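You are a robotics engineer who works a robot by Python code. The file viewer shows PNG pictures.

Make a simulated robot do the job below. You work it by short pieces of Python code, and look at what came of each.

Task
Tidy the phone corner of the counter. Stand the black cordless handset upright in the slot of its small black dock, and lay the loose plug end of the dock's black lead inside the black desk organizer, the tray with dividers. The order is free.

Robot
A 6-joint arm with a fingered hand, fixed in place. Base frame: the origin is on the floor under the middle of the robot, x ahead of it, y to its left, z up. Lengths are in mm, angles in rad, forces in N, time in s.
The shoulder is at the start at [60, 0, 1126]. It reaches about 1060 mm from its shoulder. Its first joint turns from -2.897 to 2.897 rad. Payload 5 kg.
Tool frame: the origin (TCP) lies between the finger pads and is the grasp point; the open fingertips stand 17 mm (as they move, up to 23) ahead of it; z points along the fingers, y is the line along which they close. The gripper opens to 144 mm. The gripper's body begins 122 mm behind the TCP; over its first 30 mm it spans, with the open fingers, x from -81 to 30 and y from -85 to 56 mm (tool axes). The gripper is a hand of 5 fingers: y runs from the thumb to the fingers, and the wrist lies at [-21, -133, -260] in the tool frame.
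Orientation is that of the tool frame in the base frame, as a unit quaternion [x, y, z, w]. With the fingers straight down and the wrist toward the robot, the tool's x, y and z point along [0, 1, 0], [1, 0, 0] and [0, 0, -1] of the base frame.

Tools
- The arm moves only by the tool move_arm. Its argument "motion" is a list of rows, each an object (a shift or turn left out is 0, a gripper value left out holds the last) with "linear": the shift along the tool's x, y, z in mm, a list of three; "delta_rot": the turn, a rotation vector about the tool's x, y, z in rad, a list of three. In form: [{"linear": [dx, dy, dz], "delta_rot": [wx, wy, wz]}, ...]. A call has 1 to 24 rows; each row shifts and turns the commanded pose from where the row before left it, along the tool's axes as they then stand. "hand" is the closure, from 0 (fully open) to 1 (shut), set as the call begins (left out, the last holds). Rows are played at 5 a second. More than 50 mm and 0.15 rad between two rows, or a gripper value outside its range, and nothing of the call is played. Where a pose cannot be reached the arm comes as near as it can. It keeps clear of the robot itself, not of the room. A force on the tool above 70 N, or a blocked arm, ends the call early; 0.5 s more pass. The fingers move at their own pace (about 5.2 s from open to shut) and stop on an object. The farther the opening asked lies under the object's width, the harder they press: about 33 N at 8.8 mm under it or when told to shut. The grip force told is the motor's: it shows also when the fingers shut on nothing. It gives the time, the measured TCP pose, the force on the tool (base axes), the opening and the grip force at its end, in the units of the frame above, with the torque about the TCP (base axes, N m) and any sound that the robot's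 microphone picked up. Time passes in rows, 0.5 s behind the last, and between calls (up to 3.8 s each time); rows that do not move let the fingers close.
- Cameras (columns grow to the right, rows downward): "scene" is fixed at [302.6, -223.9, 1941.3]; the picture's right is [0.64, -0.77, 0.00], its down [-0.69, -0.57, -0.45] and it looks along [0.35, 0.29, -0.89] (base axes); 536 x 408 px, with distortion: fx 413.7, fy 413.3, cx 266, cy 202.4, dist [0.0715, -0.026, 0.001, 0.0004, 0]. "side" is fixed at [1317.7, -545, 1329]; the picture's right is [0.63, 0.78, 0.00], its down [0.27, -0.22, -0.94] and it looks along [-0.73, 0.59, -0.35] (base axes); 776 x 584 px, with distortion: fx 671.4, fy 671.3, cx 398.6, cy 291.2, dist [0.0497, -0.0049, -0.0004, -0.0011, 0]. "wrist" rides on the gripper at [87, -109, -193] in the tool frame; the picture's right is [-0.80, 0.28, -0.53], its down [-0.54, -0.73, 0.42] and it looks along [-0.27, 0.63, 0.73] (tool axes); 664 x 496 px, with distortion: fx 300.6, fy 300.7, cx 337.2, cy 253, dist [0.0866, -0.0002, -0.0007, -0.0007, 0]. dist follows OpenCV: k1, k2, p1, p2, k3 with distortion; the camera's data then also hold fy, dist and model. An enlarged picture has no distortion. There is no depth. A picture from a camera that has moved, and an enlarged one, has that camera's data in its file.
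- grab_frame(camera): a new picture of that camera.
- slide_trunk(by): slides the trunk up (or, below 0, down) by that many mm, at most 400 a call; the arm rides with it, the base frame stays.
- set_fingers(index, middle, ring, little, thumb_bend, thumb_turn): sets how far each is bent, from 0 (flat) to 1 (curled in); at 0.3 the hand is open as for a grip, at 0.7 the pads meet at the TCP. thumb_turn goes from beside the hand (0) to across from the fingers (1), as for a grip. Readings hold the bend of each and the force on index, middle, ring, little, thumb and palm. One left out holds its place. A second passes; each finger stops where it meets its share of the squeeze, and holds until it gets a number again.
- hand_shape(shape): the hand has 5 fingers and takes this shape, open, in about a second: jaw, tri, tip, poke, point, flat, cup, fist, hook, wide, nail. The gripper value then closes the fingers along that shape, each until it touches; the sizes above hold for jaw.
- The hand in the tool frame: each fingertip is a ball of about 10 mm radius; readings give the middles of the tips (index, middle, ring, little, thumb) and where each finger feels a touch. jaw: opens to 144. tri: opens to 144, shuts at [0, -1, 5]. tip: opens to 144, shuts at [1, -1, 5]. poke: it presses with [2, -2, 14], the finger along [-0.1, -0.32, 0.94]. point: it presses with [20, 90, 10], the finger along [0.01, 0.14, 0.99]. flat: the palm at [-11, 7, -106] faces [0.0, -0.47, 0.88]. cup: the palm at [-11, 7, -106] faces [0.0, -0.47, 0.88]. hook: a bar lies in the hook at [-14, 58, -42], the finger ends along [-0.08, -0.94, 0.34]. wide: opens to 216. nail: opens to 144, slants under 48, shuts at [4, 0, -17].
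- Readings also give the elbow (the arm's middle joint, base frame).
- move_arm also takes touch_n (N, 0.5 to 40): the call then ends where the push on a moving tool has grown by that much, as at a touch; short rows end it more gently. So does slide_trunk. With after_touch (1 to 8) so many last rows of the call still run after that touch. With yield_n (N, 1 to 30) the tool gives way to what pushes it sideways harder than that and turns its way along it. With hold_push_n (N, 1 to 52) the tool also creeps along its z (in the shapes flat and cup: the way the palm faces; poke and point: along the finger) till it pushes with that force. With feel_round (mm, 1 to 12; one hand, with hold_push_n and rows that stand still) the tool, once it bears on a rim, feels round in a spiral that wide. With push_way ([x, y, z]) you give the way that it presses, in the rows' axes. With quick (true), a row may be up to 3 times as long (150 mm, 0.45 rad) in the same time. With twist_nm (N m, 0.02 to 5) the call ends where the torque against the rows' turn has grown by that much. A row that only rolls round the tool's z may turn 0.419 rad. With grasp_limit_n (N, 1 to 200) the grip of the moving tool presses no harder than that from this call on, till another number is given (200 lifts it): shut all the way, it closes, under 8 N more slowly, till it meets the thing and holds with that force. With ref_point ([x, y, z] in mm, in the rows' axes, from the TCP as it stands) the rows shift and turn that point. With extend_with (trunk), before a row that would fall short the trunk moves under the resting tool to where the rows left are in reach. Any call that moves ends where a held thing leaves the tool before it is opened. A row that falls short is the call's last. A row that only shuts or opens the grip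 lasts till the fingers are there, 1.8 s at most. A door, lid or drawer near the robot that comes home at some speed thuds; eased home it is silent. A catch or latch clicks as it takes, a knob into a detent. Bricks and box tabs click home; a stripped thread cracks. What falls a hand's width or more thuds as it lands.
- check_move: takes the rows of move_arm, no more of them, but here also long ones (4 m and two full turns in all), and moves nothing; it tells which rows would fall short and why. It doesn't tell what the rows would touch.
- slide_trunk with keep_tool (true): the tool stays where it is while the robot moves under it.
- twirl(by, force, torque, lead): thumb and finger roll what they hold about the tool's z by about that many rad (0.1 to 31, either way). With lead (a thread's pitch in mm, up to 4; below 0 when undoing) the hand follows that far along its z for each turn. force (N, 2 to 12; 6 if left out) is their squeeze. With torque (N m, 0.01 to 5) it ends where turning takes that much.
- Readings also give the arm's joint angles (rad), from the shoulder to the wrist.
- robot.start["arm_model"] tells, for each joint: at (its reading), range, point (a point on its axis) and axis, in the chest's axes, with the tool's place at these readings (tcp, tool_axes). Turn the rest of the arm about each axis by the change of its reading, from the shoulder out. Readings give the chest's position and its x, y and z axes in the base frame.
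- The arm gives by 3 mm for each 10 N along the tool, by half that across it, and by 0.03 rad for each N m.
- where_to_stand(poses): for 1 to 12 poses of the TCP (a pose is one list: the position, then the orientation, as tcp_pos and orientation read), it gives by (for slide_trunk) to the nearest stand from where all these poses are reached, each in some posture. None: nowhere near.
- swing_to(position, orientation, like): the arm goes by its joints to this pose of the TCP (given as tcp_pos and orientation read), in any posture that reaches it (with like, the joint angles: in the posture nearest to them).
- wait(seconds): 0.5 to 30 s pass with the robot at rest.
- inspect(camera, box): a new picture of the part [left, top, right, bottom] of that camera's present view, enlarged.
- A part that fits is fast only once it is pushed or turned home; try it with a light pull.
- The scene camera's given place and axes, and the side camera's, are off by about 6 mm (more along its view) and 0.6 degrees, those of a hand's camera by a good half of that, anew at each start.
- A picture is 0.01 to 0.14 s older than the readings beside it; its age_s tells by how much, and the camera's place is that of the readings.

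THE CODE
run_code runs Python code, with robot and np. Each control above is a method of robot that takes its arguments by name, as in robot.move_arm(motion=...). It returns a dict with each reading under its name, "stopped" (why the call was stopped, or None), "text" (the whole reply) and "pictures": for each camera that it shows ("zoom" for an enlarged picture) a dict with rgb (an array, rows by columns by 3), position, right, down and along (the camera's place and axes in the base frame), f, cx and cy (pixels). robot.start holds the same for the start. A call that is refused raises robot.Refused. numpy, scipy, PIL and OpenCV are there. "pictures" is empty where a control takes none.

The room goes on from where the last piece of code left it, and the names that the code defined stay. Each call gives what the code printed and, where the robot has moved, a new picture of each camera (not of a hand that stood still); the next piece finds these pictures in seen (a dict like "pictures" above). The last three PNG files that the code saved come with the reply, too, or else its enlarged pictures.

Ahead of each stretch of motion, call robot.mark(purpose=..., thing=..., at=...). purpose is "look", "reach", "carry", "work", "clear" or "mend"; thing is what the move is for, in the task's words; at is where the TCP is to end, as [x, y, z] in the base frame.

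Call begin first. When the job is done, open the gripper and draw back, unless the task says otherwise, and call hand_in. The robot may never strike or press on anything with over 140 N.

Request:
begin()

```text
The code runs in /workdir/runs/start0.
time_s: 0.0
tcp_pos: [405.9, 203.5, 1239.4]
orientation: [0.707, 0.707, 0.0, 0.0]
force: [-0.7, -0.6, -0.3]
torque: [0.0, 0.0, -0.02]
gripper_width: 143.9
grip_force: 0.0
shape: jaw
bend: [0.3, 0.3, 0.3, 0.3, 0.3, 0.97]
finger forces: [0.1, 0.0, 0.1, 0.0, 0.0, 0.1]
fingertips: [[9.3, 81.0, 4.9], [-16.0, 82.4, 6.1], [-39.3, 82.9, -0.2], [-61.1, 80.1, -26.3], [0.2, -83.1, 2.2]]
joint angles: [-0.702, -0.482, 0.0, 2.046, -0.812, 1.295, 0.449]
elbow: [-38.6, -82.6, 1459.1]
trunk travel left (down, up): [-535.0, 55.0]
chest position: [-0.2, 1.3, 1126.2]
chest axes: [[1.0, 0.0, 0.0], [0.0, 1.0, -0.0007], [0.0, 0.0007, 1.0]]
at 0 s; pictures: scene, wrist, side
```

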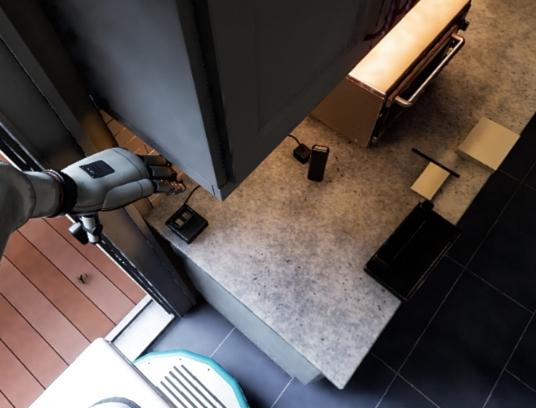

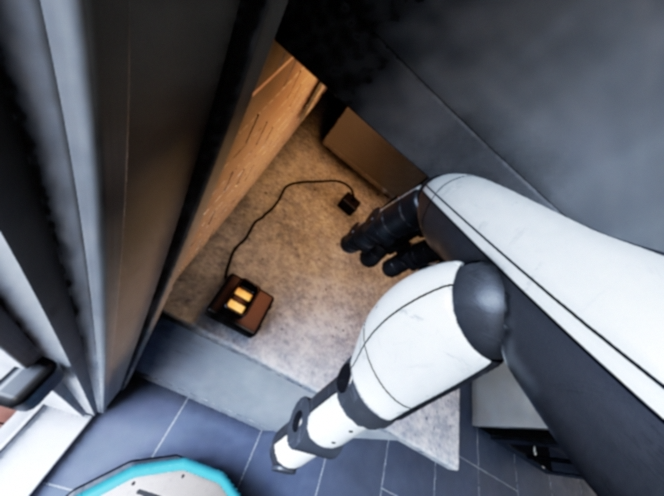

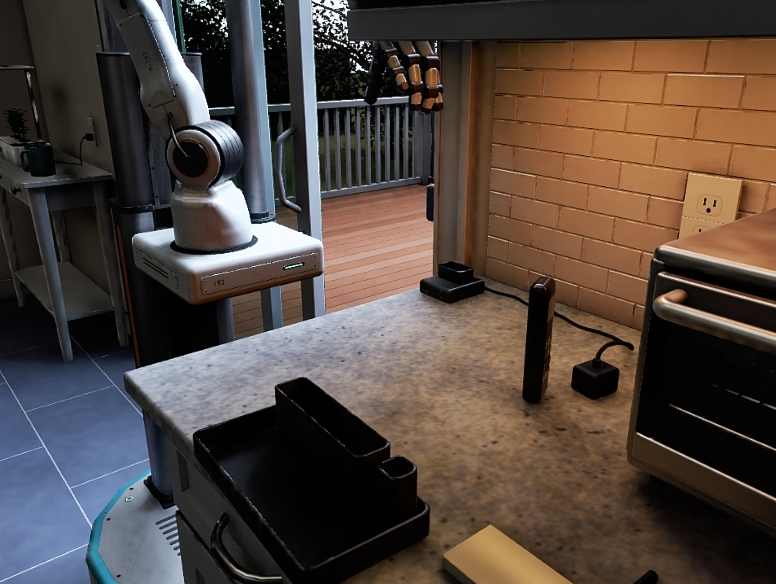

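```python
import json
print({k:(v if k!='pictures' else None) for k,v in robot.start.items()})
for k,p in robot.start['pictures'].items():
    print(k,{a:b for a,b in p.items() if a!='rgb'})
from PIL import Image
Z={}
def zoom(name,cam,box,gamma=0.6,save=True):
    r=robot.inspect(camera=cam,box=box)
    p=r['pictures']['zoom']; Z[name]=p
    im=np.array(p['rgb']).astype(float)/255
    if save: Image.fromarray((im**gamma*255).astype(np.uint8)).save(name+'.png')
    print(name,im.shape,{a:b for a,b in p.items() if a!='rgb'})
    return p
zoom('dock_side','side',[405,240,505,315])
zoom('hs_side','side',[490,265,690,415])
zoom('dock_scene','scene',[150,195,220,250])
```

```text
{'stopped': None, 'text': 'time_s: 0.0\ntcp_pos: [405.9, 203.5, 1239.4]\norientation: [0.707, 0.707, 0.0, 0.0]\nforce: [-0.7, -0.6, -0.3]\ntorque: [0.0, 0.0, -0.02]\ngripper_width: 143.9\ngrip_force: 0.0\nshape: jaw\nbend: [0.3, 0.3, 0.3, 0.3, 0.3, 0.97]\nfinger forces: [0.1, 0.0, 0.1, 0.0, 0.0, 0.1]\nfingertips: [[9.3, 81.0, 4.9], [-16.0, 82.4, 6.1], [-39.3, 82.9, -0.2], [-61.1, 80.1, -26.3], [0.2, -83.1, 2.2]]\njoint angles: [-0.702, -0.482, 0.0, 2.046, -0.812, 1.295, 0.449]\nelbow: [-38.6, -82.6, 1459.1]\ntrunk travel left (down, up): [-535.0, 55.0]\nchest position: [-0.2, 1.3, 1126.2]\nchest axes: [[1.0, 0.0, 0.0], [0.0, 1.0, -0.0007], [0.0, 0.0007, 1.0]]', 'time_s': 0.0, 'tcp_pos': [405.9, 203.5, 1239.4], 'orientation': [0.707, 0.707, 0.0, 0.0], 'force': [-0.7, -0.6, -0.3], 'torque': [0.0, 0.0, -0.02], 'gripper_width': 143.9, 'grip_force': 0.0, 'shape': 'jaw', 'bend': [0.3, 0.3, 0.3, 0.3, 0.3, 0.97], 'finger forces': [0.1, 0.0, 0.1, 0.0, 0.0, 0.1], 'fingertips': [[9.3, 81.0, 4.9], [-16.0, 82.4, 6.1], [-39.3, 82.9, -0.2], [-61.1, 80.1, -26.3], [0.2, -83.1, 2.2]], 'joint angles': [-0.702, -0.482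, 0.0, 2.046, -0.812, 1.295, 0.449], 'elbow': [-38.6, -82.6, 1459.1], 'trunk travel left (down, up)': [-535.0, 55.0], 'chest position': [-0.2, 1.3, 1126.2], 'chest axes': [[1.0, 0.0, 0.0], [0.0, 1.0, -0.0007], [0.0, 0.0007, 1.0]], 'pictures': None, 'arm_model': {'at': [-0.70162, -0.48241, 0.0, 2.04535, -0.8121, 1.29591, 0.44768], 'range': [[-2.86234, 2.86234], [-1.46608, 2.05949], [0.0, 0.0], [0.03491, 2.56563], [-2.86234, 2.86234], [-2.86234, 2.86234], [-3.00197, 3.00197]], 'point': [[60.0, -0.6, -171.4], [60.0, -0.8, 0.2], [22.4, -32.6, 94.2], [-38.9, -84.5, 331.7], [61.1, 0.0, 371.9], [274.2, 180.0, 374.2], [316.3, 180.1, 318.3]], 'axis': [[0.0, 0.0007, -1.0], [-0.6454, 0.7639, 0.0005], [0.0, 0.0, 0.0], [-0.6454, 0.7639, 0.0005], [0.7638, 0.6454, 0.0083], [0.0013, 0.7814, -0.624], [0.6016, 0.0012, -0.7988]], 'slides': [False, False, False, False, False, False, False], 'tcp': [407.5, 201.7, 114.0], 'tool_axes': [[-0.0002, 1.0, 0.0013], [1.0, 0.0002, -0.0002], [-0.0002, 0.0014, -1.0]]}}
scene {'position': array([ 302.6, -223.9, 1941.3]), 'right': array([ 0.6398, -0.7685,  0.    ]), 'down': array([-0.6854, -0.5706, -0.4523]), 'along': array([ 0.3476,  0.2894, -0.8918]), 'f': 413.7, 'cx': 266.0, 'cy': 202.4, 'fy': 413.3, 'dist': array([ 0.0715, -0.026 ,  0.001 ,  0.0004,  0.    ]), 'model': 'radial', 'age_s': 0.095}
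wrist {'position': array([ 297.2,  290.3, 1432.6]), 'right': array([ 0.2834, -0.7963,  0.5346]), 'down': array([-0.7254, -0.5425, -0.4236]), 'along': array([ 0.6273, -0.2677, -0.7313]), 'f': 300.6, 'cx': 337.2, 'cy': 253.0, 'fy': 300.7, 'dist': array([ 0.0866, -0.0002, -0.0007, -0.0007,  0.    ]), 'model': 'radial', 'age_s': 0.087}
side {'position': array([1317.7, -545. , 1329. ]), 'right': array([0.6284, 0.7779, 0.    ]), 'down': array([ 0.2714, -0.2192, -0.9372]), 'along': array([-0.729 ,  0.589 , -0.3489]), 'f': 671.4, 'cx': 398.6, 'cy': 291.2, 'fy': 671.3, 'dist': array([ 0.0497, -0.0049, -0.0004, -0.0011,  0.    ]), 'model': 'radial', 'age_s': 0.086}
dock_side (584, 776, 3) {'position': array([1317.7, -545. , 1329. ]), 'right': array([0.6284, 0.7779, 0.    ]), 'down': array([ 0.2714, -0.2192, -0.9372]), 'along': array([-0.729 ,  0.589 , -0.3489]), 'f': 5215.6, 'cx': -49.9, 'cy': 397.8, 'age_s': 0.086}
hs_side (584, 776, 3) {'position': array([1317.7, -545. , 1329. ]), 'right': array([0.6284, 0.7779, 0.    ]), 'down': array([ 0.2714, -0.2192, -0.9372]), 'along': array([-0.729 ,  0.589 , -0.3489]), 'f': 2616.4, 'cx': -353.2, 'cy': 102.0, 'age_s': 0.086}
dock_scene (408, 536, 3) {'position': array([ 302.6, -223.9, 1941.3]), 'right': array([ 0.6398, -0.7685,  0.    ]), 'down': array([-0.6854, -0.5706, -0.4523]), 'along': array([ 0.3476,  0.2894, -0.8918]), 'f': 3074.3, 'cx': 867.4, 'cy': 55.1, 'age_s': 0.095}
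at 0 s; pictures: dock_side.png, hs_side.png, dock_scene.png
```

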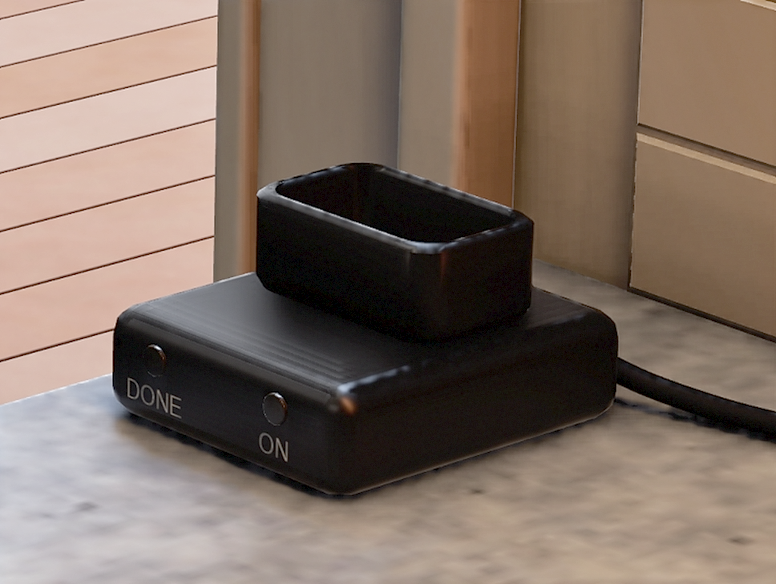

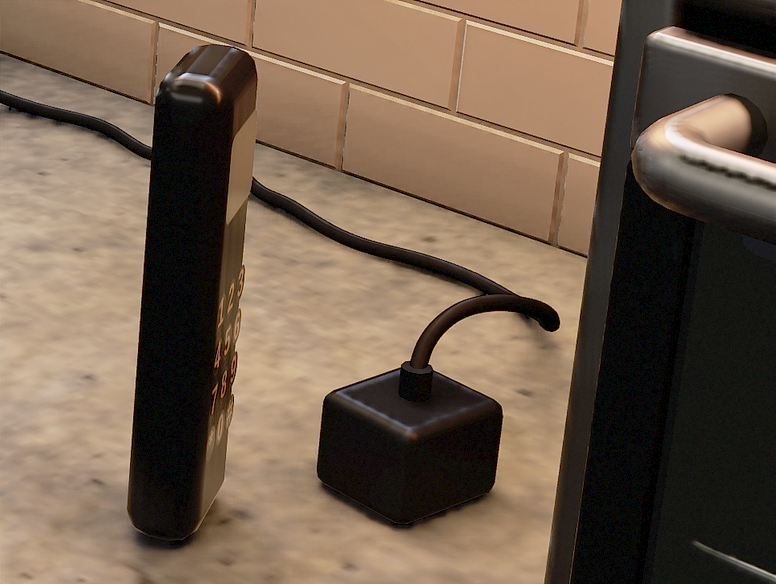

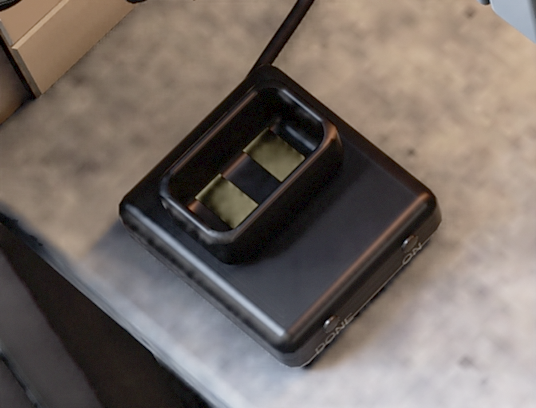

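```python
zoom('hs_scene','scene',[275,125,355,190])
zoom('org_scene','scene',[345,190,485,310],gamma=0.45)
zoom('org_side','side',[170,360,460,584],gamma=0.45)
```

```text
hs_scene (408, 536, 3) {'position': array([ 302.6, -223.9, 1941.3]), 'right': array([ 0.6398, -0.7685,  0.    ]), 'down': array([-0.6854, -0.5706, -0.4523]), 'along': array([ 0.3476,  0.2894, -0.8918]), 'f': 2601.6, 'cx': -39.0, 'cy': 486.1, 'age_s': 0.095}
org_scene (408, 536, 3) {'position': array([ 302.6, -223.9, 1941.3]), 'right': array([ 0.6398, -0.7685,  0.    ]), 'down': array([-0.6854, -0.5706, -0.4523]), 'along': array([ 0.3476,  0.2894, -0.8918]), 'f': 1417.6, 'cx': -234.9, 'cy': 42.3, 'age_s': 0.095}
org_side (584, 776, 3) {'position': array([1317.7, -545. , 1329. ]), 'right': array([0.6284, 0.7779, 0.    ]), 'down': array([ 0.2714, -0.2192, -0.9372]), 'along': array([-0.729 ,  0.589 , -0.3489]), 'f': 1765.6, 'cx': 605.6, 'cy': -179.8, 'age_s': 0.086}
at 0 s; pictures: hs_scene.png, org_scene.png, org_side.png
```

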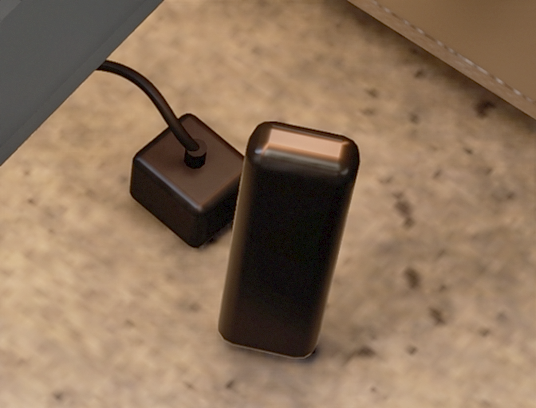

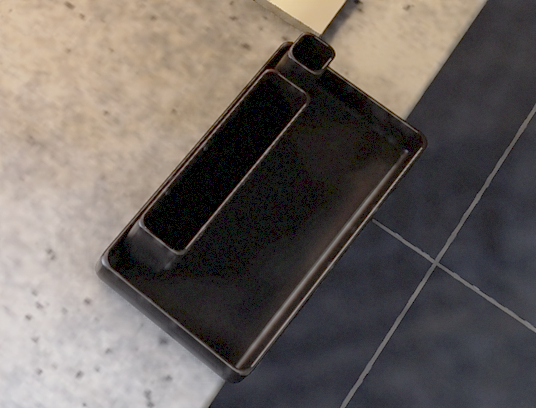

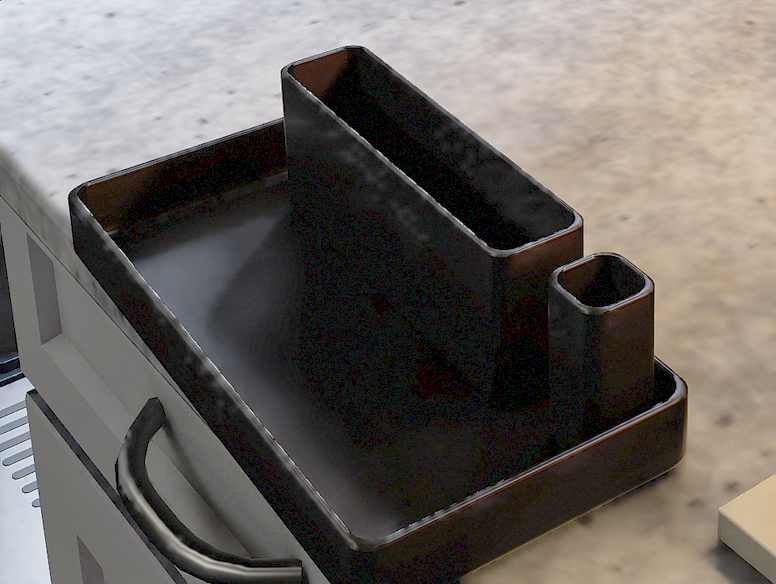

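```python
zoom('dock_wrist','wrist',[190,265,295,345])
zoom('plug_wrist','wrist',[270,160,390,250])
zoom('all_wrist','wrist',[150,100,470,340])
```

```text
dock_wrist (498, 664, 3) {'position': array([ 297.2,  290.3, 1432.6]), 'right': array([ 0.2834, -0.7963,  0.5346]), 'down': array([-0.7254, -0.5425, -0.4236]), 'along': array([ 0.6273, -0.2677, -0.7313]), 'f': 1888.3, 'cx': 916.0, 'cy': -74.4, 'age_s': 0.087}
plug_wrist (498, 664, 3) {'position': array([ 297.2,  290.3, 1432.6]), 'right': array([ 0.2834, -0.7963,  0.5346]), 'down': array([-0.7254, -0.5425, -0.4236]), 'along': array([ 0.6273, -0.2677, -0.7313]), 'f': 1668.9, 'cx': 371.3, 'cy': 513.1, 'age_s': 0.087}
all_wrist (498, 664, 3) {'position': array([ 297.2,  290.3, 1432.6]), 'right': array([ 0.2834, -0.7963,  0.5346]), 'down': array([-0.7254, -0.5425, -0.4236]), 'along': array([ 0.6273, -0.2677, -0.7313]), 'f': 634.8, 'cx': 385.1, 'cy': 315.5, 'age_s': 0.087}
at 0 s; pictures: dock_wrist.png, plug_wrist.png, all_wrist.png
```

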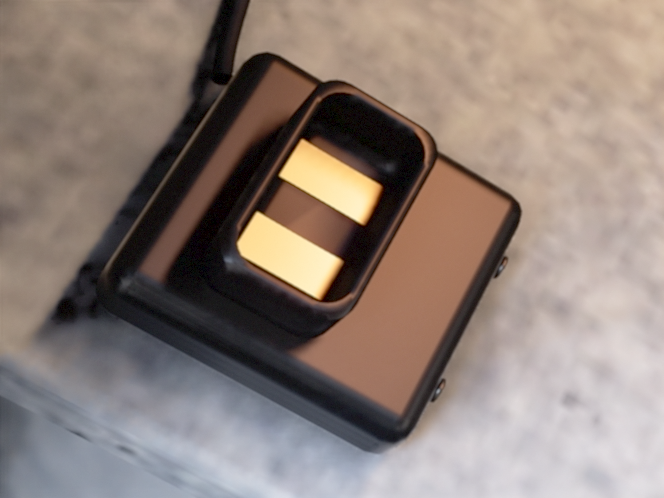

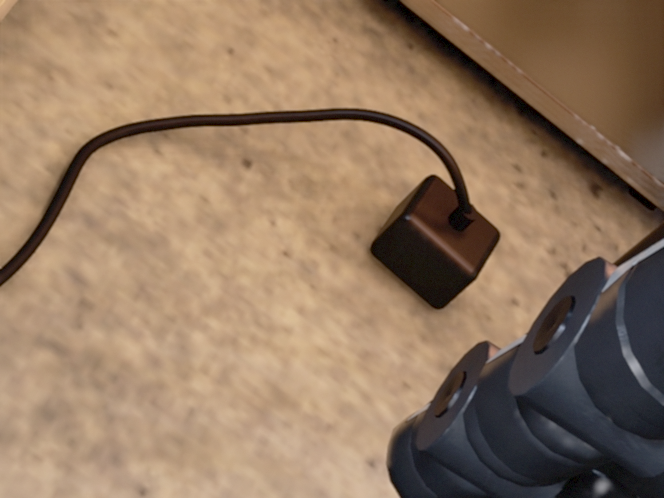

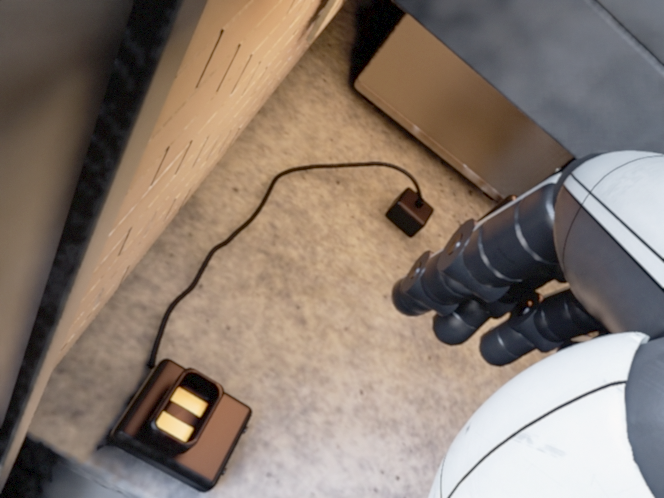

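```python
import cv2
from scipy.spatial.transform import Rotation as Rot
from scipy.optimize import least_squares
np.set_printoptions(precision=2,suppress=True,linewidth=150)
S=robot.start['pictures']
def ray(p,uv):
    u,v=uv
    if 'dist' in p and p['dist'] is not None:
        K=np.array([[p['f'],0,p['cx']],[0,p.get('fy',p['f']),p['cy']],[0,0,1]])
        x,y=cv2.undistortPoints(np.array([[[u,v]]],float),K,np.array(p['dist']))[0,0]
    else:
        x=(u-p['cx'])/p['f'];y=(v-p['cy'])/p['f']
    d=x*np.array(p['right'])+y*np.array(p['down'])+np.array(p['along'])
    return np.array(p['position']),d/np.linalg.norm(d)
def proj(p,X):
    X=np.atleast_2d(X)-np.array(p['position'])
    x=X@p['right']/(X@p['along']);y=X@p['down']/(X@p['along'])
    if 'dist' in p and p['dist'] is not None:
        k1,k2,p1,p2,k3=p['dist'];r2=x*x+y*y;s=1+k1*r2+k2*r2**2+k3*r2**3
        x,y=x*s+2*p1*x*y+p2*(r2+2*x*x),y*s+p1*(r2+2*y*y)+2*p2*x*y
    return np.stack([x*p['f']+p['cx'],y*p.get('fy',p['f'])+p['cy']],1)
def tri(*obs):
    A=np.zeros((3,3));b=np.zeros(3);rs=[]
    for p,uv in obs:
        o,d=ray(p,uv);M=np.eye(3)-np.outer(d,d);A+=M;b+=M@o;rs.append((o,M))
    X=np.linalg.solve(A,b)
    return X,np.array([np.linalg.norm(M@(X-o)) for o,M in rs])
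def onz(p,uv,z):
    o,d=ray(p,uv);return o+d*(z-o[2])/d[2]
print('ON led',tri((Z['dock_side'],(274,408)),(Z['dock_scene'],(409,243)),(Z['dock_wrist'],(502,266))))
print('DONE led',tri((Z['dock_side'],(154,359)),(Z['dock_scene'],(331,324)),(Z['dock_wrist'],(439,390))))
print('plug relief top',tri((Z['hs_side'],(417,367)),(Z['hs_scene'],(195,149)),(Z['plug_wrist'],(466,211))))
print('hs top',tri((Z['hs_side'],(207,60)),(Z['hs_scene'],(305,143))))
print('counter corner',tri((S['side'],(124,374)),(S['scene'],(341,389)),(S['wrist'],(458,469))))
print('org corner robot/front',tri((Z['org_side'],(74,190)),(Z['org_scene'],(243,375))))
print('org corner far/front',tri((Z['org_side'],(362,549)),(Z['org_scene'],(427,141))))
print('org corner far/back',tri((Z['org_side'],(686,388)),(Z['org_scene'],(285,43))))
print('org cup',tri((Z['org_side'],(602,281)),(Z['org_scene'],(312,52))))
print('org big',tri((Z['org_side'],(283,69)),(Z['org_scene'],(181,254))),tri((Z['org_side'],(358,46)),(Z['org_scene'],(139,222))),tri((Z['org_side'],(582,219)),(Z['org_scene'],(269,69))),tri((Z['org_side'],(498,255)),(Z['org_scene'],(310,97))))
print('cab corner',tri((S['side'],(349,39)),(S['scene'],(222,200))))
```

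```text
ON led (array([533.15, 183.47, 928.65]), array([2.76, 1.37, 2.89]))
DONE led (array([492.82, 183.52, 928.33]), array([2.59, 1.64, 2.89]))
plug relief top (array([885.64, 124.61, 956.92]), array([2.25, 1.06, 2.63]))
hs top (array([ 849.44,   50.72, 1068.32]), array([1.6, 1.6]))
counter corner (array([ 451.72, -319.37,  905.96]), array([0.68, 0.31, 0.89]))
org corner robot/front (array([ 705.93, -326.69,  941.95]), array([1., 1.]))
org corner far/front (array([ 949.44, -341.11,  944.14]), array([0.74, 0.74]))
org corner far/back (array([ 953.75, -215.93,  942.94]), array([0.2, 0.2]))
org cup (array([ 933.7 , -235.91,  983.37]), array([0.29, 0.29]))
org big (array([ 735.84, -244.9 ,  981.63]), array([0.32, 0.32])) (array([ 737.01, -209.48,  981.09]), array([0.13, 0.13])) (array([ 900.64, -218.3 ,  983.17]), array([0.27, 0.27])) (array([ 899.93, -253.74,  983.21]), array([0.37, 0.37]))
cab corner (array([ 496.48,   31.99, 1330.2 ]), array([1.55, 1.55]))
at 0 s; pictures: none, as the robot has not moved
```

```python
zoom('lead_side','side',[460,255,650,400])
zoom('plug_side','side',[555,330,645,405],gamma=0.5)
zoom('lead_wrist','wrist',[200,160,370,300])
```

```text
lead_side (584, 776, 3) {'position': array([1317.7, -545. , 1329. ]), 'right': array([0.63, 0.78, 0.  ]), 'down': array([ 0.27, -0.22, -0.94]), 'along': array([-0.73,  0.59, -0.35]), 'f': 2705.8, 'cx': -239.3, 'cy': 145.6, 'age_s': 0.086}
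plug_side (584, 776, 3) {'position': array([1317.7, -545. , 1329. ]), 'right': array([0.63, 0.78, 0.  ]), 'down': array([ 0.27, -0.22, -0.94]), 'along': array([-0.73,  0.59, -0.35]), 'f': 5235.7, 'cx': -1175.4, 'cy': -301.0, 'age_s': 0.086}
lead_wrist (498, 664, 3) {'position': array([ 297.2,  290.3, 1432.6]), 'right': array([ 0.28, -0.8 ,  0.53]), 'down': array([-0.73, -0.54, -0.42]), 'along': array([ 0.63, -0.27, -0.73]), 'f': 1077.2, 'cx': 514.6, 'cy': 330.0, 'age_s': 0.087}
at 0 s; pictures: lead_side.png, plug_side.png, lead_wrist.png
```

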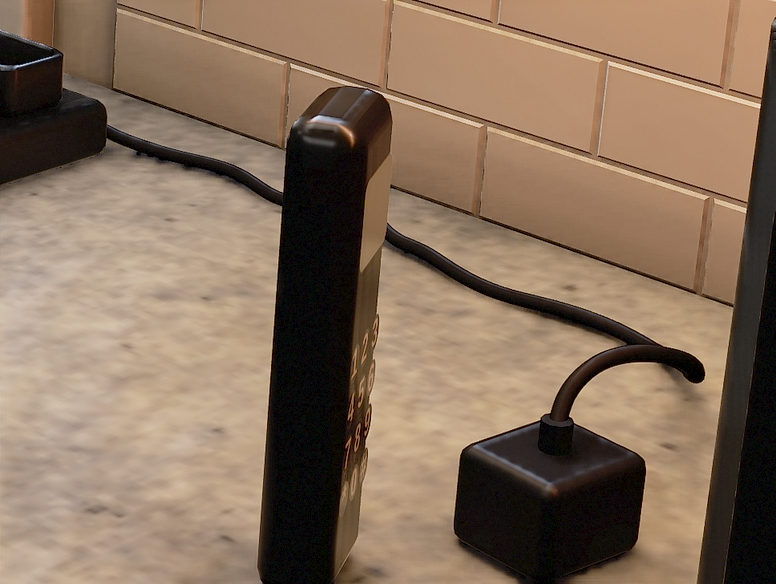

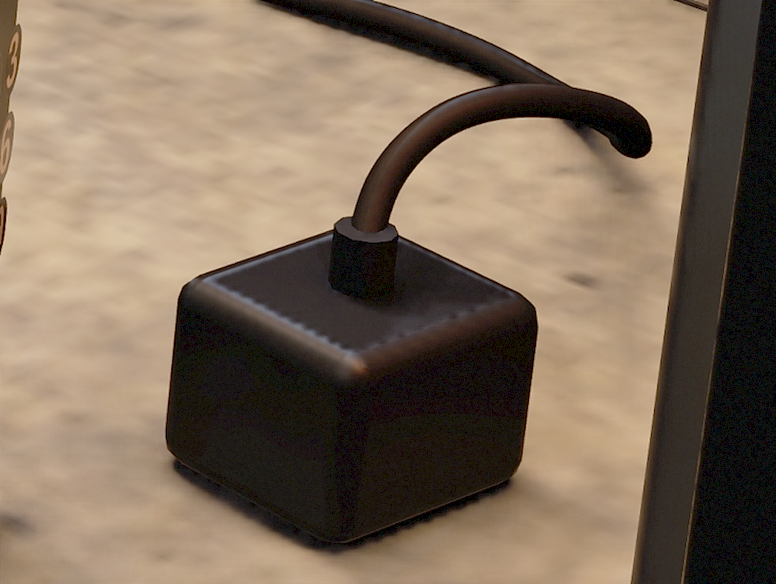

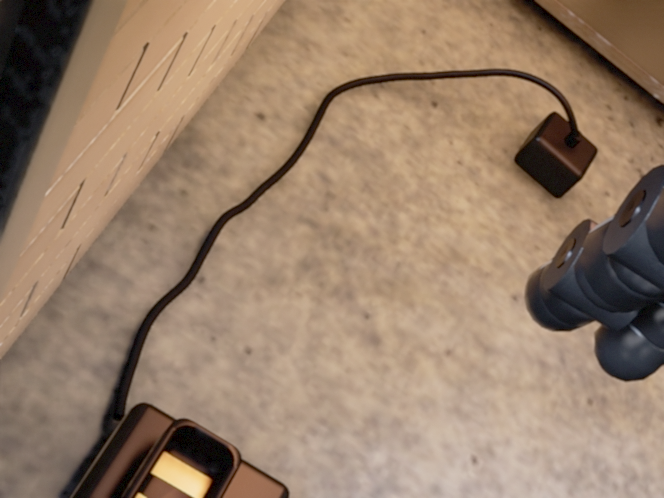

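```python
zc=910
pts=[(118,416),(127,378),(140,336),(155,310),(186,282),(203,250),(222,218),(245,205),(270,182),(295,157),(315,122),(332,94),(365,80),(420,76),(470,73),(505,72)]
P=np.array([onz(Z['lead_wrist'],q,zc+3) for q in pts]);print(P)
print(np.linalg.norm(np.diff(P,axis=0),axis=1).sum())
pts=[(108,131),(150,148),(220,166),(280,198),(390,234),(450,268),(500,293),(580,315),(640,342),(690,374)]
P2=np.array([onz(Z['lead_side'],q,zc+3) for q in pts]);print(P2)
for a in [(690,374),(698,372),(680,358),(640,353),(600,364),(570,390)]:
    best=min([ (tri((Z['lead_side'],a),(Z['plug_wrist'],tuple(b)))[1].sum(),tuple(b)) for b in [(250,119),(300,116),(350,114),(375,117),(400,124),(425,137),(442,153),(455,173),(462,192)]])
    print(a,best,tri((Z['lead_side'],a),(Z['plug_wrist'],best[1]))[0])
print('wall',[onz(Z['lead_side'],q,zc) for q in [(115,90),(280,148),(480,218),(730,305)]])
print('plug bottom',[onz(Z['plug_side'],q,zc) for q in [(168,462),(340,548),(520,478)]])
print('plug top', tri((Z['plug_side'],(182,285)),(Z['hs_scene'],(197,212)),(Z['plug_wrist'],(474,276))), tri((Z['plug_side'],(537,303)),(Z['hs_scene'],(188,113))))
print('oven',tri((S['side'],(657,248)),(S['scene'],(386,97))),tri((S['side'],(628,460)),(S['scene'],(367,147))))
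print('counter edge',[onz(S['scene'],q,zc) for q in [(146,220),(341,389),(402,300),(520,135)]])
print('cab',[onz(S['side'],q,1330) for q in [(349,39),(775,38)]],[onz(S['scene'],q,1330) for q in [(222,200),(100,108),(340,83)]])
zoom('root_wrist','wrist',[205,250,265,295],gamma=0.5)
zoom('root_scene','scene',[165,175,225,220],gamma=0.5)
zoom('cab_side','side',[330,0,560,290],gamma=0.6)
```

```text
[[548.4  280.67 913.  ]
 [568.98 287.35 913.  ]
 [593.68 293.8  913.  ]
 [611.85 295.02 913.  ]
 [637.37 289.94 913.  ]
 [661.56 292.08 913.  ]
 [687.77 293.42 913.  ]
 [705.11 286.83 913.  ]
 [730.55 282.22 913.  ]
 [758.78 278.03 913.  ]
 [793.4  279.61 913.  ]
 [823.26 280.42 913.  ]
 [852.84 267.37 913.  ]
 [889.64 236.8  913.  ]
 [925.33 206.43 913.  ]
 [951.   183.31 913.  ]]
440.9891253857259
[[531.53 289.83 913.  ]
 [558.4  288.5  913.  ]
 [592.8  295.72 913.  ]
 [634.12 286.94 913.  ]
 [688.54 291.08 913.  ]
 [725.92 281.33 913.  ]
 [753.42 276.28 913.  ]
 [785.18 282.58 913.  ]
 [813.73 279.05 913.  ]
 [841.19 269.16 913.  ]]
(690, 374) (np.float64(2.7384956338192774), (400, 124)) [898.7  173.03 963.32]
(698, 372) (np.float64(0.32790210989505975), (400, 124)) [899.88 173.67 963.6 ]
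(680, 358) (np.float64(2.7677323900301634), (400, 124)) [894.03 173.92 966.94]
(640, 353) (np.float64(0.8693567688619314), (442, 153)) [890.82 153.1  972.61]
(600, 364) (np.float64(2.3020552496273217), (455, 173)) [885.47 142.53 970.78]
(570, 390) (np.float64(5.545104238153877), (462, 192)) [883.54 133.24 964.66]
wall [array([488.59, 338.86, 910.  ]), array([589.09, 339.29, 910.  ]), array([696.23, 340.03, 910.  ]), array([811.82, 341.25, 910.  ])]
plug bottom [array([861.82, 108.04, 910.  ]), array([896.83, 106.34, 910.  ]), array([901.45, 148.51, 910.  ])]
plug top (array([865.58, 105.96, 945.63]), array([2.78, 0.57, 2.34])) (array([905.55, 141.39, 946.33]), array([0.83, 0.83]))
oven (array([1015.35,   -8.25, 1155.98]), array([0.92, 0.92])) (array([1018.03,   -9.19,  939.01]), array([1.23, 1.23]))
counter edge [array([454.41, 327.41, 910.  ]), array([ 451.06, -319.3 ,  910.  ]), array([ 711.67, -320.52,  910.  ]), array([1360.35, -324.87,  910.  ])]
cab [array([-400.08,  658.41, 1330.  ]), array([1511.86, -985.79, 1330.  ])] [array([ 497.56,   33.5 , 1330.  ]), array([ 495.19,  335.49, 1330.  ]), array([ 830.29,   30.14, 1330.  ])]
root_wrist (498, 664, 3) {'position': array([ 297.2,  290.3, 1432.6]), 'right': array([ 0.28, -0.8 ,  0.53]), 'down': array([-0.73, -0.54, -0.42]), 'along': array([ 0.63, -0.27, -0.73]), 'f': 3348.4, 'cx': 1455.0, 'cy': 33.3, 'age_s': 0.087}
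root_scene (408, 536, 3) {'position': array([ 302.6, -223.9, 1941.3]), 'right': array([ 0.64, -0.77,  0.  ]), 'down': array([-0.69, -0.57, -0.45]), 'along': array([ 0.35,  0.29, -0.89]), 'f': 3716.3, 'cx': 904.0, 'cy': 248.2, 'age_s': 0.095}
cab_side (584, 776, 3) {'position': array([1317.7, -545. , 1329. ]), 'right': array([0.63, 0.78, 0.  ]), 'down': array([ 0.27, -0.22, -0.94]), 'along': array([-0.73,  0.59, -0.35]), 'f': 1363.9, 'cx': 293.9, 'cy': 586.0, 'age_s': 0.086}
at 0 s; pictures: root_wrist.png, root_scene.png, cab_side.png
```

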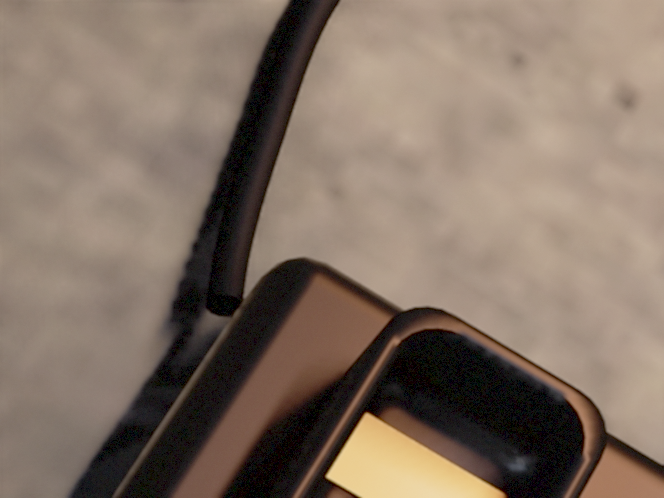

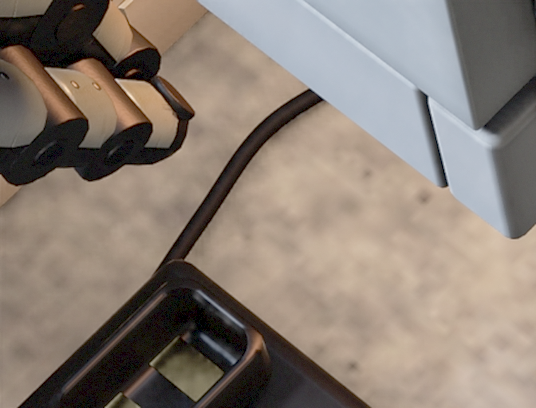

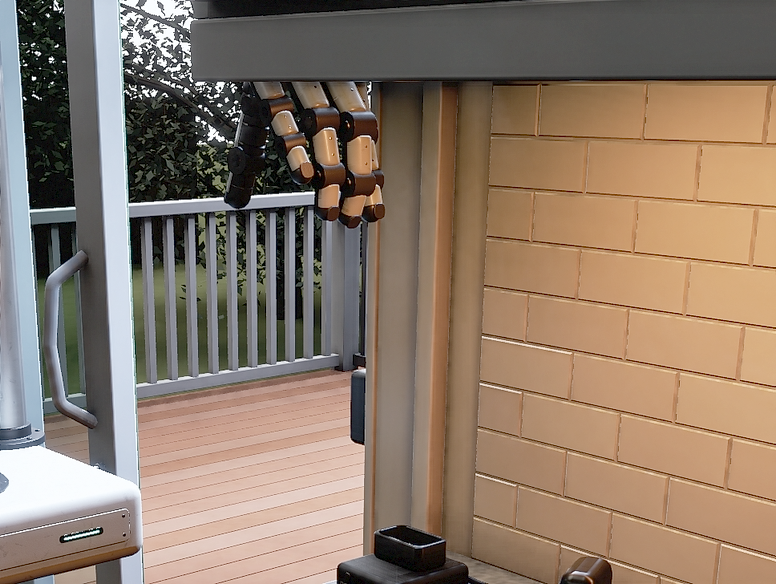

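```python
def ortho(p,x0,x1,y0,y1,z,res=1.0):
    xs=np.arange(x0,x1,res);ys=np.arange(y1,y0,-res)
    X,Y=np.meshgrid(xs,ys);P=np.stack([X.ravel(),Y.ravel(),np.full(X.size,z)],1)
    uv=proj(p,P).astype(np.float32)
    return cv2.remap(np.array(p['rgb']),uv[:,0].reshape(X.shape),uv[:,1].reshape(X.shape),cv2.INTER_LINEAR)
def zoom_at(name,cam,base,X,half,save=False,gamma=0.6):
    X=np.array(X,float)
    c=proj(base,X)[0]; dist=(X-base['position'])@base['along']
    h=half/dist*base['f']; H,W=base['rgb'].shape[:2]
    box=[max(0,c[0]-h),max(0,c[1]-h*.75),min(W,c[0]+h),min(H,c[1]+h*.75)]
    r=robot.inspect(camera=cam,box=[int(round(b)) for b in box]);p=r['pictures']['zoom'];Z[name]=p
    if save: Image.fromarray(((np.array(p['rgb'])/255)**gamma*255).astype(np.uint8)).save(name+'.png')
    return p
spots=[(540,-230),(560,-60),(560,90),(700,130),(720,-80),(900,-100),(940,20),(1030,-120)]
rows=[]
patch={}
for i,s in enumerate(spots):
    row=[]
    for cam in ['scene','side','wrist']:
        try:
            p=zoom_at(f'sp{i}{cam}',cam,S[cam],[*s,910],105)
            o=ortho(p,s[0]-70,s[0]+70,s[1]-70,s[1]+70,910,1.0)
        except Exception as e:
            print(e);o=np.zeros((140,140,3),np.uint8)
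        patch[i,cam]=o;row.append(o)
    rows.append(np.vstack(row))
Image.fromarray(np.hstack(rows)).save('patches.png')
```

```text
at 0 s; pictures: patches.png
```

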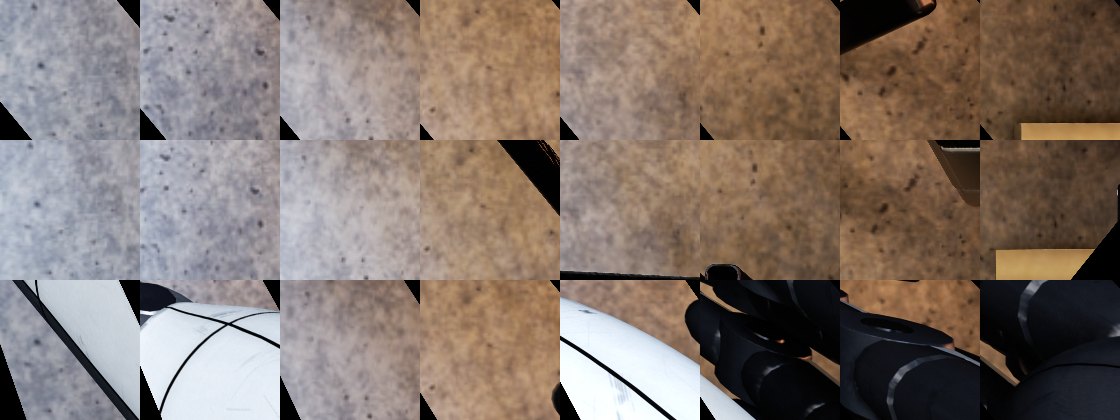

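```python
def hp(im):
    g=cv2.cvtColor(im,cv2.COLOR_RGB2GRAY).astype(np.float32)+8
    return cv2.GaussianBlur(g,(0,0),1.0)/cv2.GaussianBlur(g,(0,0),7)-1
def match(pa,pb,s,z=910,h=28,m=16):
    a=hp(ortho(pa,s[0]-h-m,s[0]+h+m,s[1]-h-m,s[1]+h+m,z))[m:-m,m:-m]
    b=hp(ortho(pb,s[0]-h-m,s[0]+h+m,s[1]-h-m,s[1]+h+m,z))
    r=cv2.matchTemplate(b,a,cv2.TM_CCOEFF_NORMED);j,i=np.unravel_index(r.argmax(),r.shape)
    if not(0<i<2*m and 0<j<2*m): return 0,None
    di=0.5*(r[j,i-1]-r[j,i+1])/(r[j,i-1]-2*r[j,i]+r[j,i+1]);dj=0.5*(r[j-1,i]-r[j+1,i])/(r[j-1,i]-2*r[j,i]+r[j+1,i])
    return r.max(),np.array([i+di-m,-(j+dj-m)])
grid=[(510,-260),(510,-150),(510,-40),(510,70),(560,125),(620,-260),(620,-140),(620,-30),(620,70),(630,170),(620,230),(700,220),(700,130),(770,190),(780,110),(720,30),(730,-80),(850,-60),(950,-90),(940,10),(1050,-100),(780,225),(900,10)]
OBS=[] # list of (dict cam->(pic,uv), on_counter)
for k,s in enumerate(grid):
    ps={cam:zoom_at(f'g{k}{cam}',cam,S[cam],[*s,910],85) for cam in ['side','scene','wrist']}
    d={'side':(ps['side'],proj(ps['side'],[*s,910])[0])};out=[]
    for cam in ['scene','wrist']:
        sc,off=match(ps['side'],ps[cam],s)
        out.append((round(float(sc),2),off))
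        if sc>0.6: d[cam]=(ps[cam],proj(ps[cam],[s[0]+off[0],s[1]+off[1],910])[0])
    print(s,out)
    if len(d)>1: OBS.append((d,True))
```

```text
(510, -260) [(0.93, array([ 3.73, -1.73])), (0.81, array([-0.41,  1.95]))]
(510, -150) [(0.96, array([ 4.03, -1.26])), (0.1, array([ 0.98, -9.1 ]))]
(510, -40) [(0.98, array([ 4.14, -0.91])), (0.15, array([  1.05, -12.13]))]
(510, 70) [(0.93, array([ 4.42, -0.49])), (0.95, array([2.77, 3.2 ]))]
(560, 125) [(0.93, array([ 4.79, -0.67])), (0.93, array([3.99, 2.72]))]
(620, -260) [(0.87, array([ 4.87, -2.14])), (0.13, array([-15.19, -11.18]))]
(620, -140) [(0.0, None), (0.15, array([ 4.86, -8.49]))]
(620, -30) [(0.96, array([ 5.27, -1.33])), (0.27, array([15.47, -9.81]))]
(620, 70) [(0.92, array([ 5.41, -1.13])), (0.93, array([4.83, 1.35]))]
(630, 170) [(0.89, array([ 5.38, -1.14])), (0.92, array([5.75, 2.06]))]
(620, 230) [(0.0, None), (0.91, array([6.07, 2.78]))]
(700, 220) [(0.13, array([ 8.53, -2.18])), (0.0, None)]
(700, 130) [(0.94, array([ 6.07, -1.46])), (0.93, array([6.76, 0.53]))]
(770, 190) [(0.22, array([ -9.79, -13.52])), (0.15, array([ 9.03, -7.12]))]
(780, 110) [(0.0, None), (0.0, None)]
(720, 30) [(0.93, array([ 6.14, -1.82])), (0.9, array([ 6.15, -0.58]))]
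(730, -80) [(0.92, array([ 6.22, -2.08])), (0.21, array([15.49, 13.1 ]))]
(850, -60) [(0.87, array([ 7.08, -2.87])), (0.0, None)]
(950, -90) [(0.91, array([ 8.07, -3.25])), (0.25, array([-4.5 ,  1.28]))]
(940, 10) [(0.95, array([ 8.08, -2.85])), (0.0, None)]
(1050, -100) [(0.87, array([ 9.01, -3.89])), (0.0, None)]
(780, 225) [(0.13, array([ 7.59, -2.8 ])), (0.68, array([9.59, 0.09]))]
(900, 10) [(0.96, array([ 7.85, -2.9 ])), (0.0, None)]
at 0 s; pictures: 107_zoom.png, 108_zoom.png, 109_zoom.png
```

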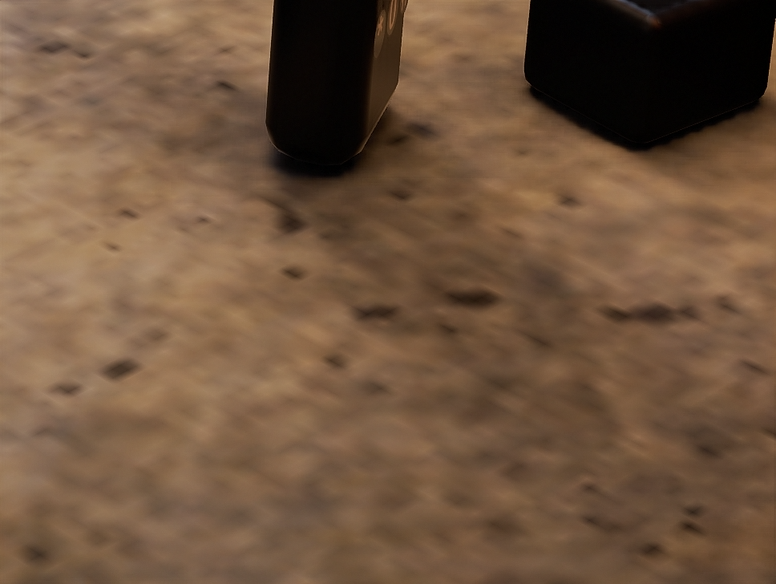

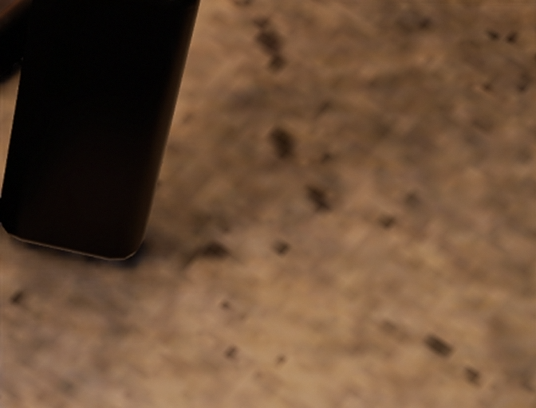

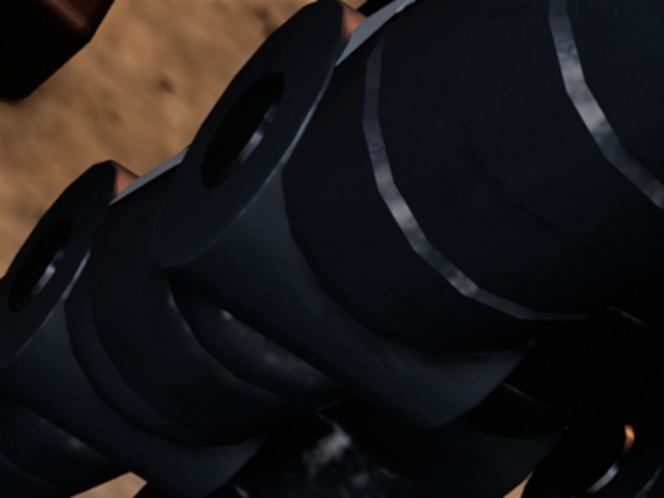

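```python
CAMS=['scene','side','wrist']
corr={c:np.zeros(6) for c in CAMS}
def fix(p,cam,c=None):
    c=corr[cam] if c is None else c
    R=np.stack([p['right'],p['down'],p['along']],1)
    U,_,Vt=np.linalg.svd(R);R=U@Vt
    R2=R@Rot.from_rotvec(c[3:]).as_matrix()
    q=dict(p);q['position']=np.array(p['position'])+R@c[:3];q['right'],q['down'],q['along']=R2.T
    return q
OBS.append(({'side':(Z['dock_side'],(274,408)),'scene':(Z['dock_scene'],(409,243)),'wrist':(Z['dock_wrist'],(502,266))},False))
OBS.append(({'side':(Z['dock_side'],(154,359)),'scene':(Z['dock_scene'],(331,324)),'wrist':(Z['dock_wrist'],(439,390))},False))
OBS.append(({'side':(Z['plug_side'],(366,229)),'scene':(Z['hs_scene'],(195,149)),'wrist':(Z['plug_wrist'],(466,211))},False))
EXTRA=[]
def ba(zprior=None):
    def res(x):
        cs={c:x[6*i:6*i+6] for i,c in enumerate(CAMS)};r=[]
        for d,onc in OBS:
            rs=[ray(fix(p,c[:5] if c.startswith('wrist') else c,cs[c[:5] if c.startswith('wrist') else c]),uv) for c,(p,uv) in d.items()]
            A=np.zeros((3,3));b=np.zeros(3)
            for o,dd in rs: M=np.eye(3)-np.outer(dd,dd);A+=M;b+=M@o
            if onc: A[2,2]+=100;b[2]+=100*x[18]
            X=np.linalg.solve(A,b)
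            for o,dd in rs: r+=list(np.cross(dd,X-o)/(0.2 if onc else 0.5))
        for c,p,uv,X,sg in EXTRA:
            o,dd=ray(fix(p,c,cs[c]),uv); r+=list(np.cross(dd,X-o)/sg)
        for c in CAMS:
            k=0.55 if c=='wrist' else 1
            r+=list(cs[c][:3]/(k*np.array([3.5,3.5,6])))+list(cs[c][3:]/(k*0.006))
        if zprior: r.append((x[18]-zprior[0])/zprior[1])
        return np.array(r)
    x0=np.zeros(19);x0[18]=910
    s=least_squares(res,x0,x_scale=[1,1,1,.001,.001,.001]*3+[1])
    for i,c in enumerate(CAMS): corr[c]=s.x[6*i:6*i+6];print(c,corr[c][:3],np.degrees(corr[c][3:]))
    cov=np.linalg.inv(s.jac.T@s.jac)
    print('z',s.x[18],np.sqrt(cov[18,18]),'cost',s.cost,len(s.fun))
    return s.x[18]
zc=ba()
zoom_at('hsA','side',S['side'],[849,51,990],125,save=True,gamma=0.5)
zoom_at('hsT','side',S['side'],[849,51,1050],50,save=True,gamma=0.5)
zoom_at('hsS','scene',S['scene'],[849,51,990],95,save=True,gamma=0.5)
```

```text
scene [-1.2  -0.2  -0.35] [-0.05 -0.22  0.24]
side [-1.19  0.02 -0.76] [0.15 0.18 0.19]
wrist [ 0.04 -0.25  0.84] [-0.25 -0.13 -0.39]
z 912.1996675829575 2.649649529885493 cost 7.676513226609504 180
at 0 s; pictures: hsA.png, hsT.png, hsS.png
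```

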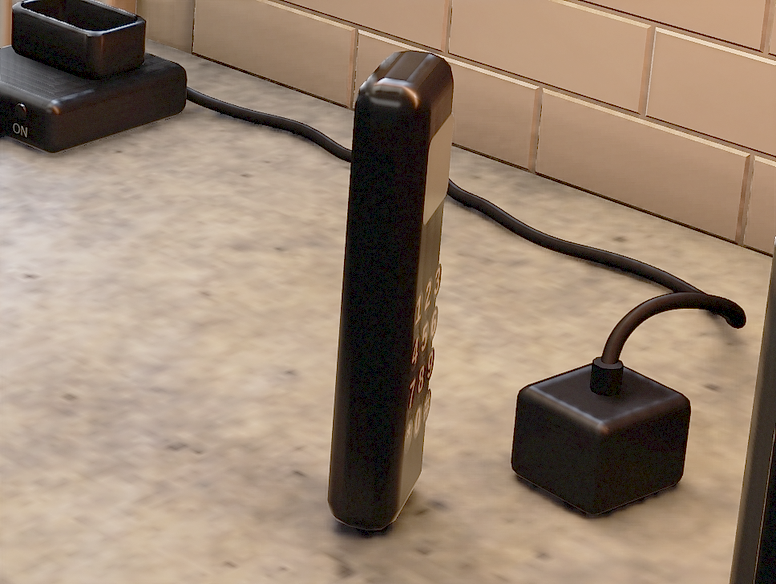

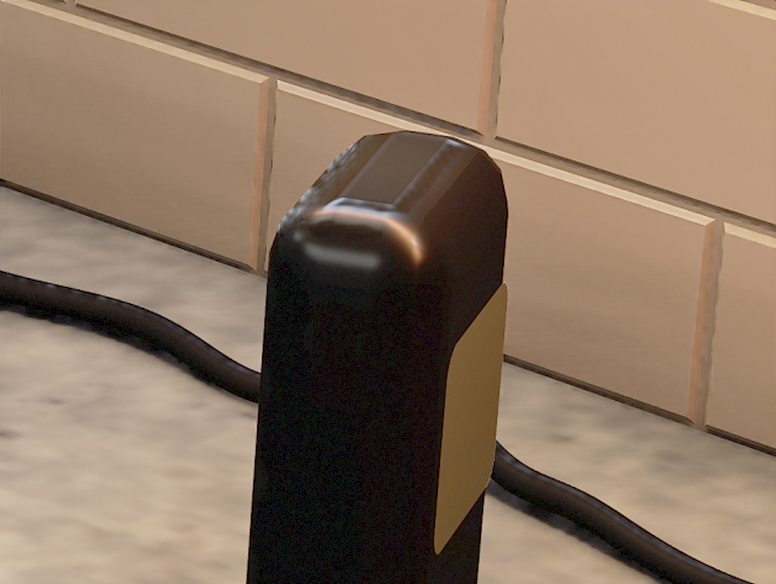

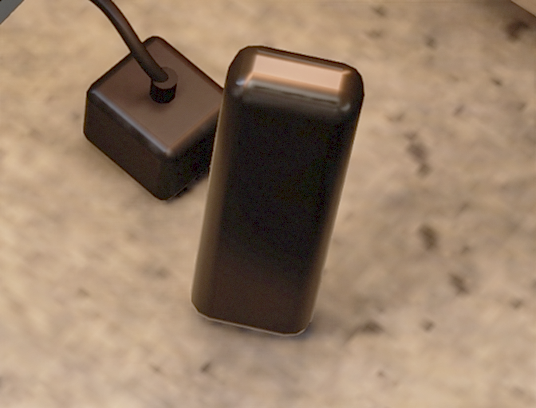

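```python
from scipy.spatial import ConvexHull
def fib(n):
    i=np.arange(n)+.5;ph=np.arccos(1-2*i/n);th=np.pi*(1+5**.5)*i
    return np.stack([np.cos(th)*np.sin(ph),np.sin(th)*np.sin(ph),np.cos(ph)],1)
SPH=fib(300)
def rbox(c,R,size,r):
    h=np.array(size)/2-r
    C=np.array([[a,b,d] for a in(-1,1) for b in(-1,1) for d in(-1,1)])*h
    return ((C[:,None,:]+r*SPH[None]).reshape(-1,3))@R.T+np.array(c)
def Rz(a): return Rot.from_euler('z',a,degrees=True).as_matrix()
def sd(p,V,pts):
    uv=proj(p,V);H=ConvexHull(uv);e=H.equations
    dist=np.linalg.norm(V.mean(0)-p['position'])
    return (np.array(pts)@e[:,:2].T+e[:,2]).max(1)*dist/p['f']
def draw(p,Vs,name,gamma=0.5,pts=None):
    im=np.ascontiguousarray(((np.array(p['rgb'])/255)**gamma*255).astype(np.uint8))
    for V in Vs:
        uv=proj(p,V);H=ConvexHull(uv);cv2.polylines(im,[np.round(uv[H.vertices]*16).astype(np.int32)],True,(0,255,0),1,cv2.LINE_AA,4)
    if pts is not None:
        for q in pts: cv2.circle(im,(int(round(q[0])),int(round(q[1]))),2,(255,0,0),-1)
    if name: Image.fromarray(im).save(name+'.png')
    return im
def edges(p,V,n=80,w=8,th=12):
    g=cv2.GaussianBlur((cv2.cvtColor(np.array(p['rgb']),cv2.COLOR_RGB2GRAY).astype(np.float32)),(0,0),0.8)
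    uv=proj(p,V);H=ConvexHull(uv);q=uv[np.r_[H.vertices,H.vertices[0]]]
    s=np.r_[0,np.cumsum(np.linalg.norm(np.diff(q,axis=0),axis=1))];out=[]
    f=lambda t:np.array([np.interp(t%s[-1],s,q[:,0]),np.interp(t%s[-1],s,q[:,1])])
    for t in np.linspace(0,s[-1],n,endpoint=False):
        a=f(t);d=f(t+2)-f(t-2);nn=np.array([d[1],-d[0]]);nn/=np.linalg.norm(nn)
        k=np.arange(-w,w+.01,.25);L=(a+k[:,None]*nn).astype(np.float32)
        if L.min()<1 or L[:,0].max()>g.shape[1]-2 or L[:,1].max()>g.shape[0]-2: continue
        v=cv2.remap(g,L[:,:1],L[:,1:],cv2.INTER_LINEAR)[:,0];gr=v[8:]-v[:-8];i=gr.argmax()
        if gr[i]>th and 0<i<len(gr)-1: out.append(L[i+4])
    return np.array(out)
def fit(model,x0,pics,ws=(14,7,4),th=12):
    x=np.array(x0,float)
    for w in ws:
        E=[edges(p,model(x),w=w,th=th) for p in pics]
        s=least_squares(lambda x:np.concatenate([sd(p,model(x),e) for p,e in zip(pics,E)]),x,loss='cauchy',f_scale=0.3,diff_step=None);x=s.x
    print(x,'med',np.median(abs(s.fun)),len(s.fun));return x,E
hsm=lambda x:rbox([x[0],x[1],x[7]+x[5]/2],Rz(x[2]),[x[3],x[4],x[5]],x[6])
pics=[fix(Z['hsA'],'side'),fix(Z['hsS'],'scene')]
hs,E=fit(hsm,[847,52,31,25,48,157,8,912],pics)
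a=draw(pics[0],[hsm(hs)],None,pts=E[0]);b=draw(pics[1],[hsm(hs)],None,pts=E[1])
pics2=[fix(Z['plug_side'],'side'),fix(Z['hsS'],'scene'),fix(Z['plug_wrist'],'wrist')]
pl,E2=fit(hsm,[882,125,0,40,44,35,3,912],pics2)
Image.fromarray(a).save('a.png');Image.fromarray(b).save('b.png');draw(pics2[0],[hsm(pl)],'c',pts=E2[0]);
```

```text
[847.02  54.78  24.47  23.53  45.52 154.72   8.99 912.98] med 0.08568089106335827 143
[883.08 127.05  -6.54  39.74  45.53  33.79   4.43 912.4 ] med 0.08618668047511857 166
at 0 s; pictures: a.png, b.png, c.png
```

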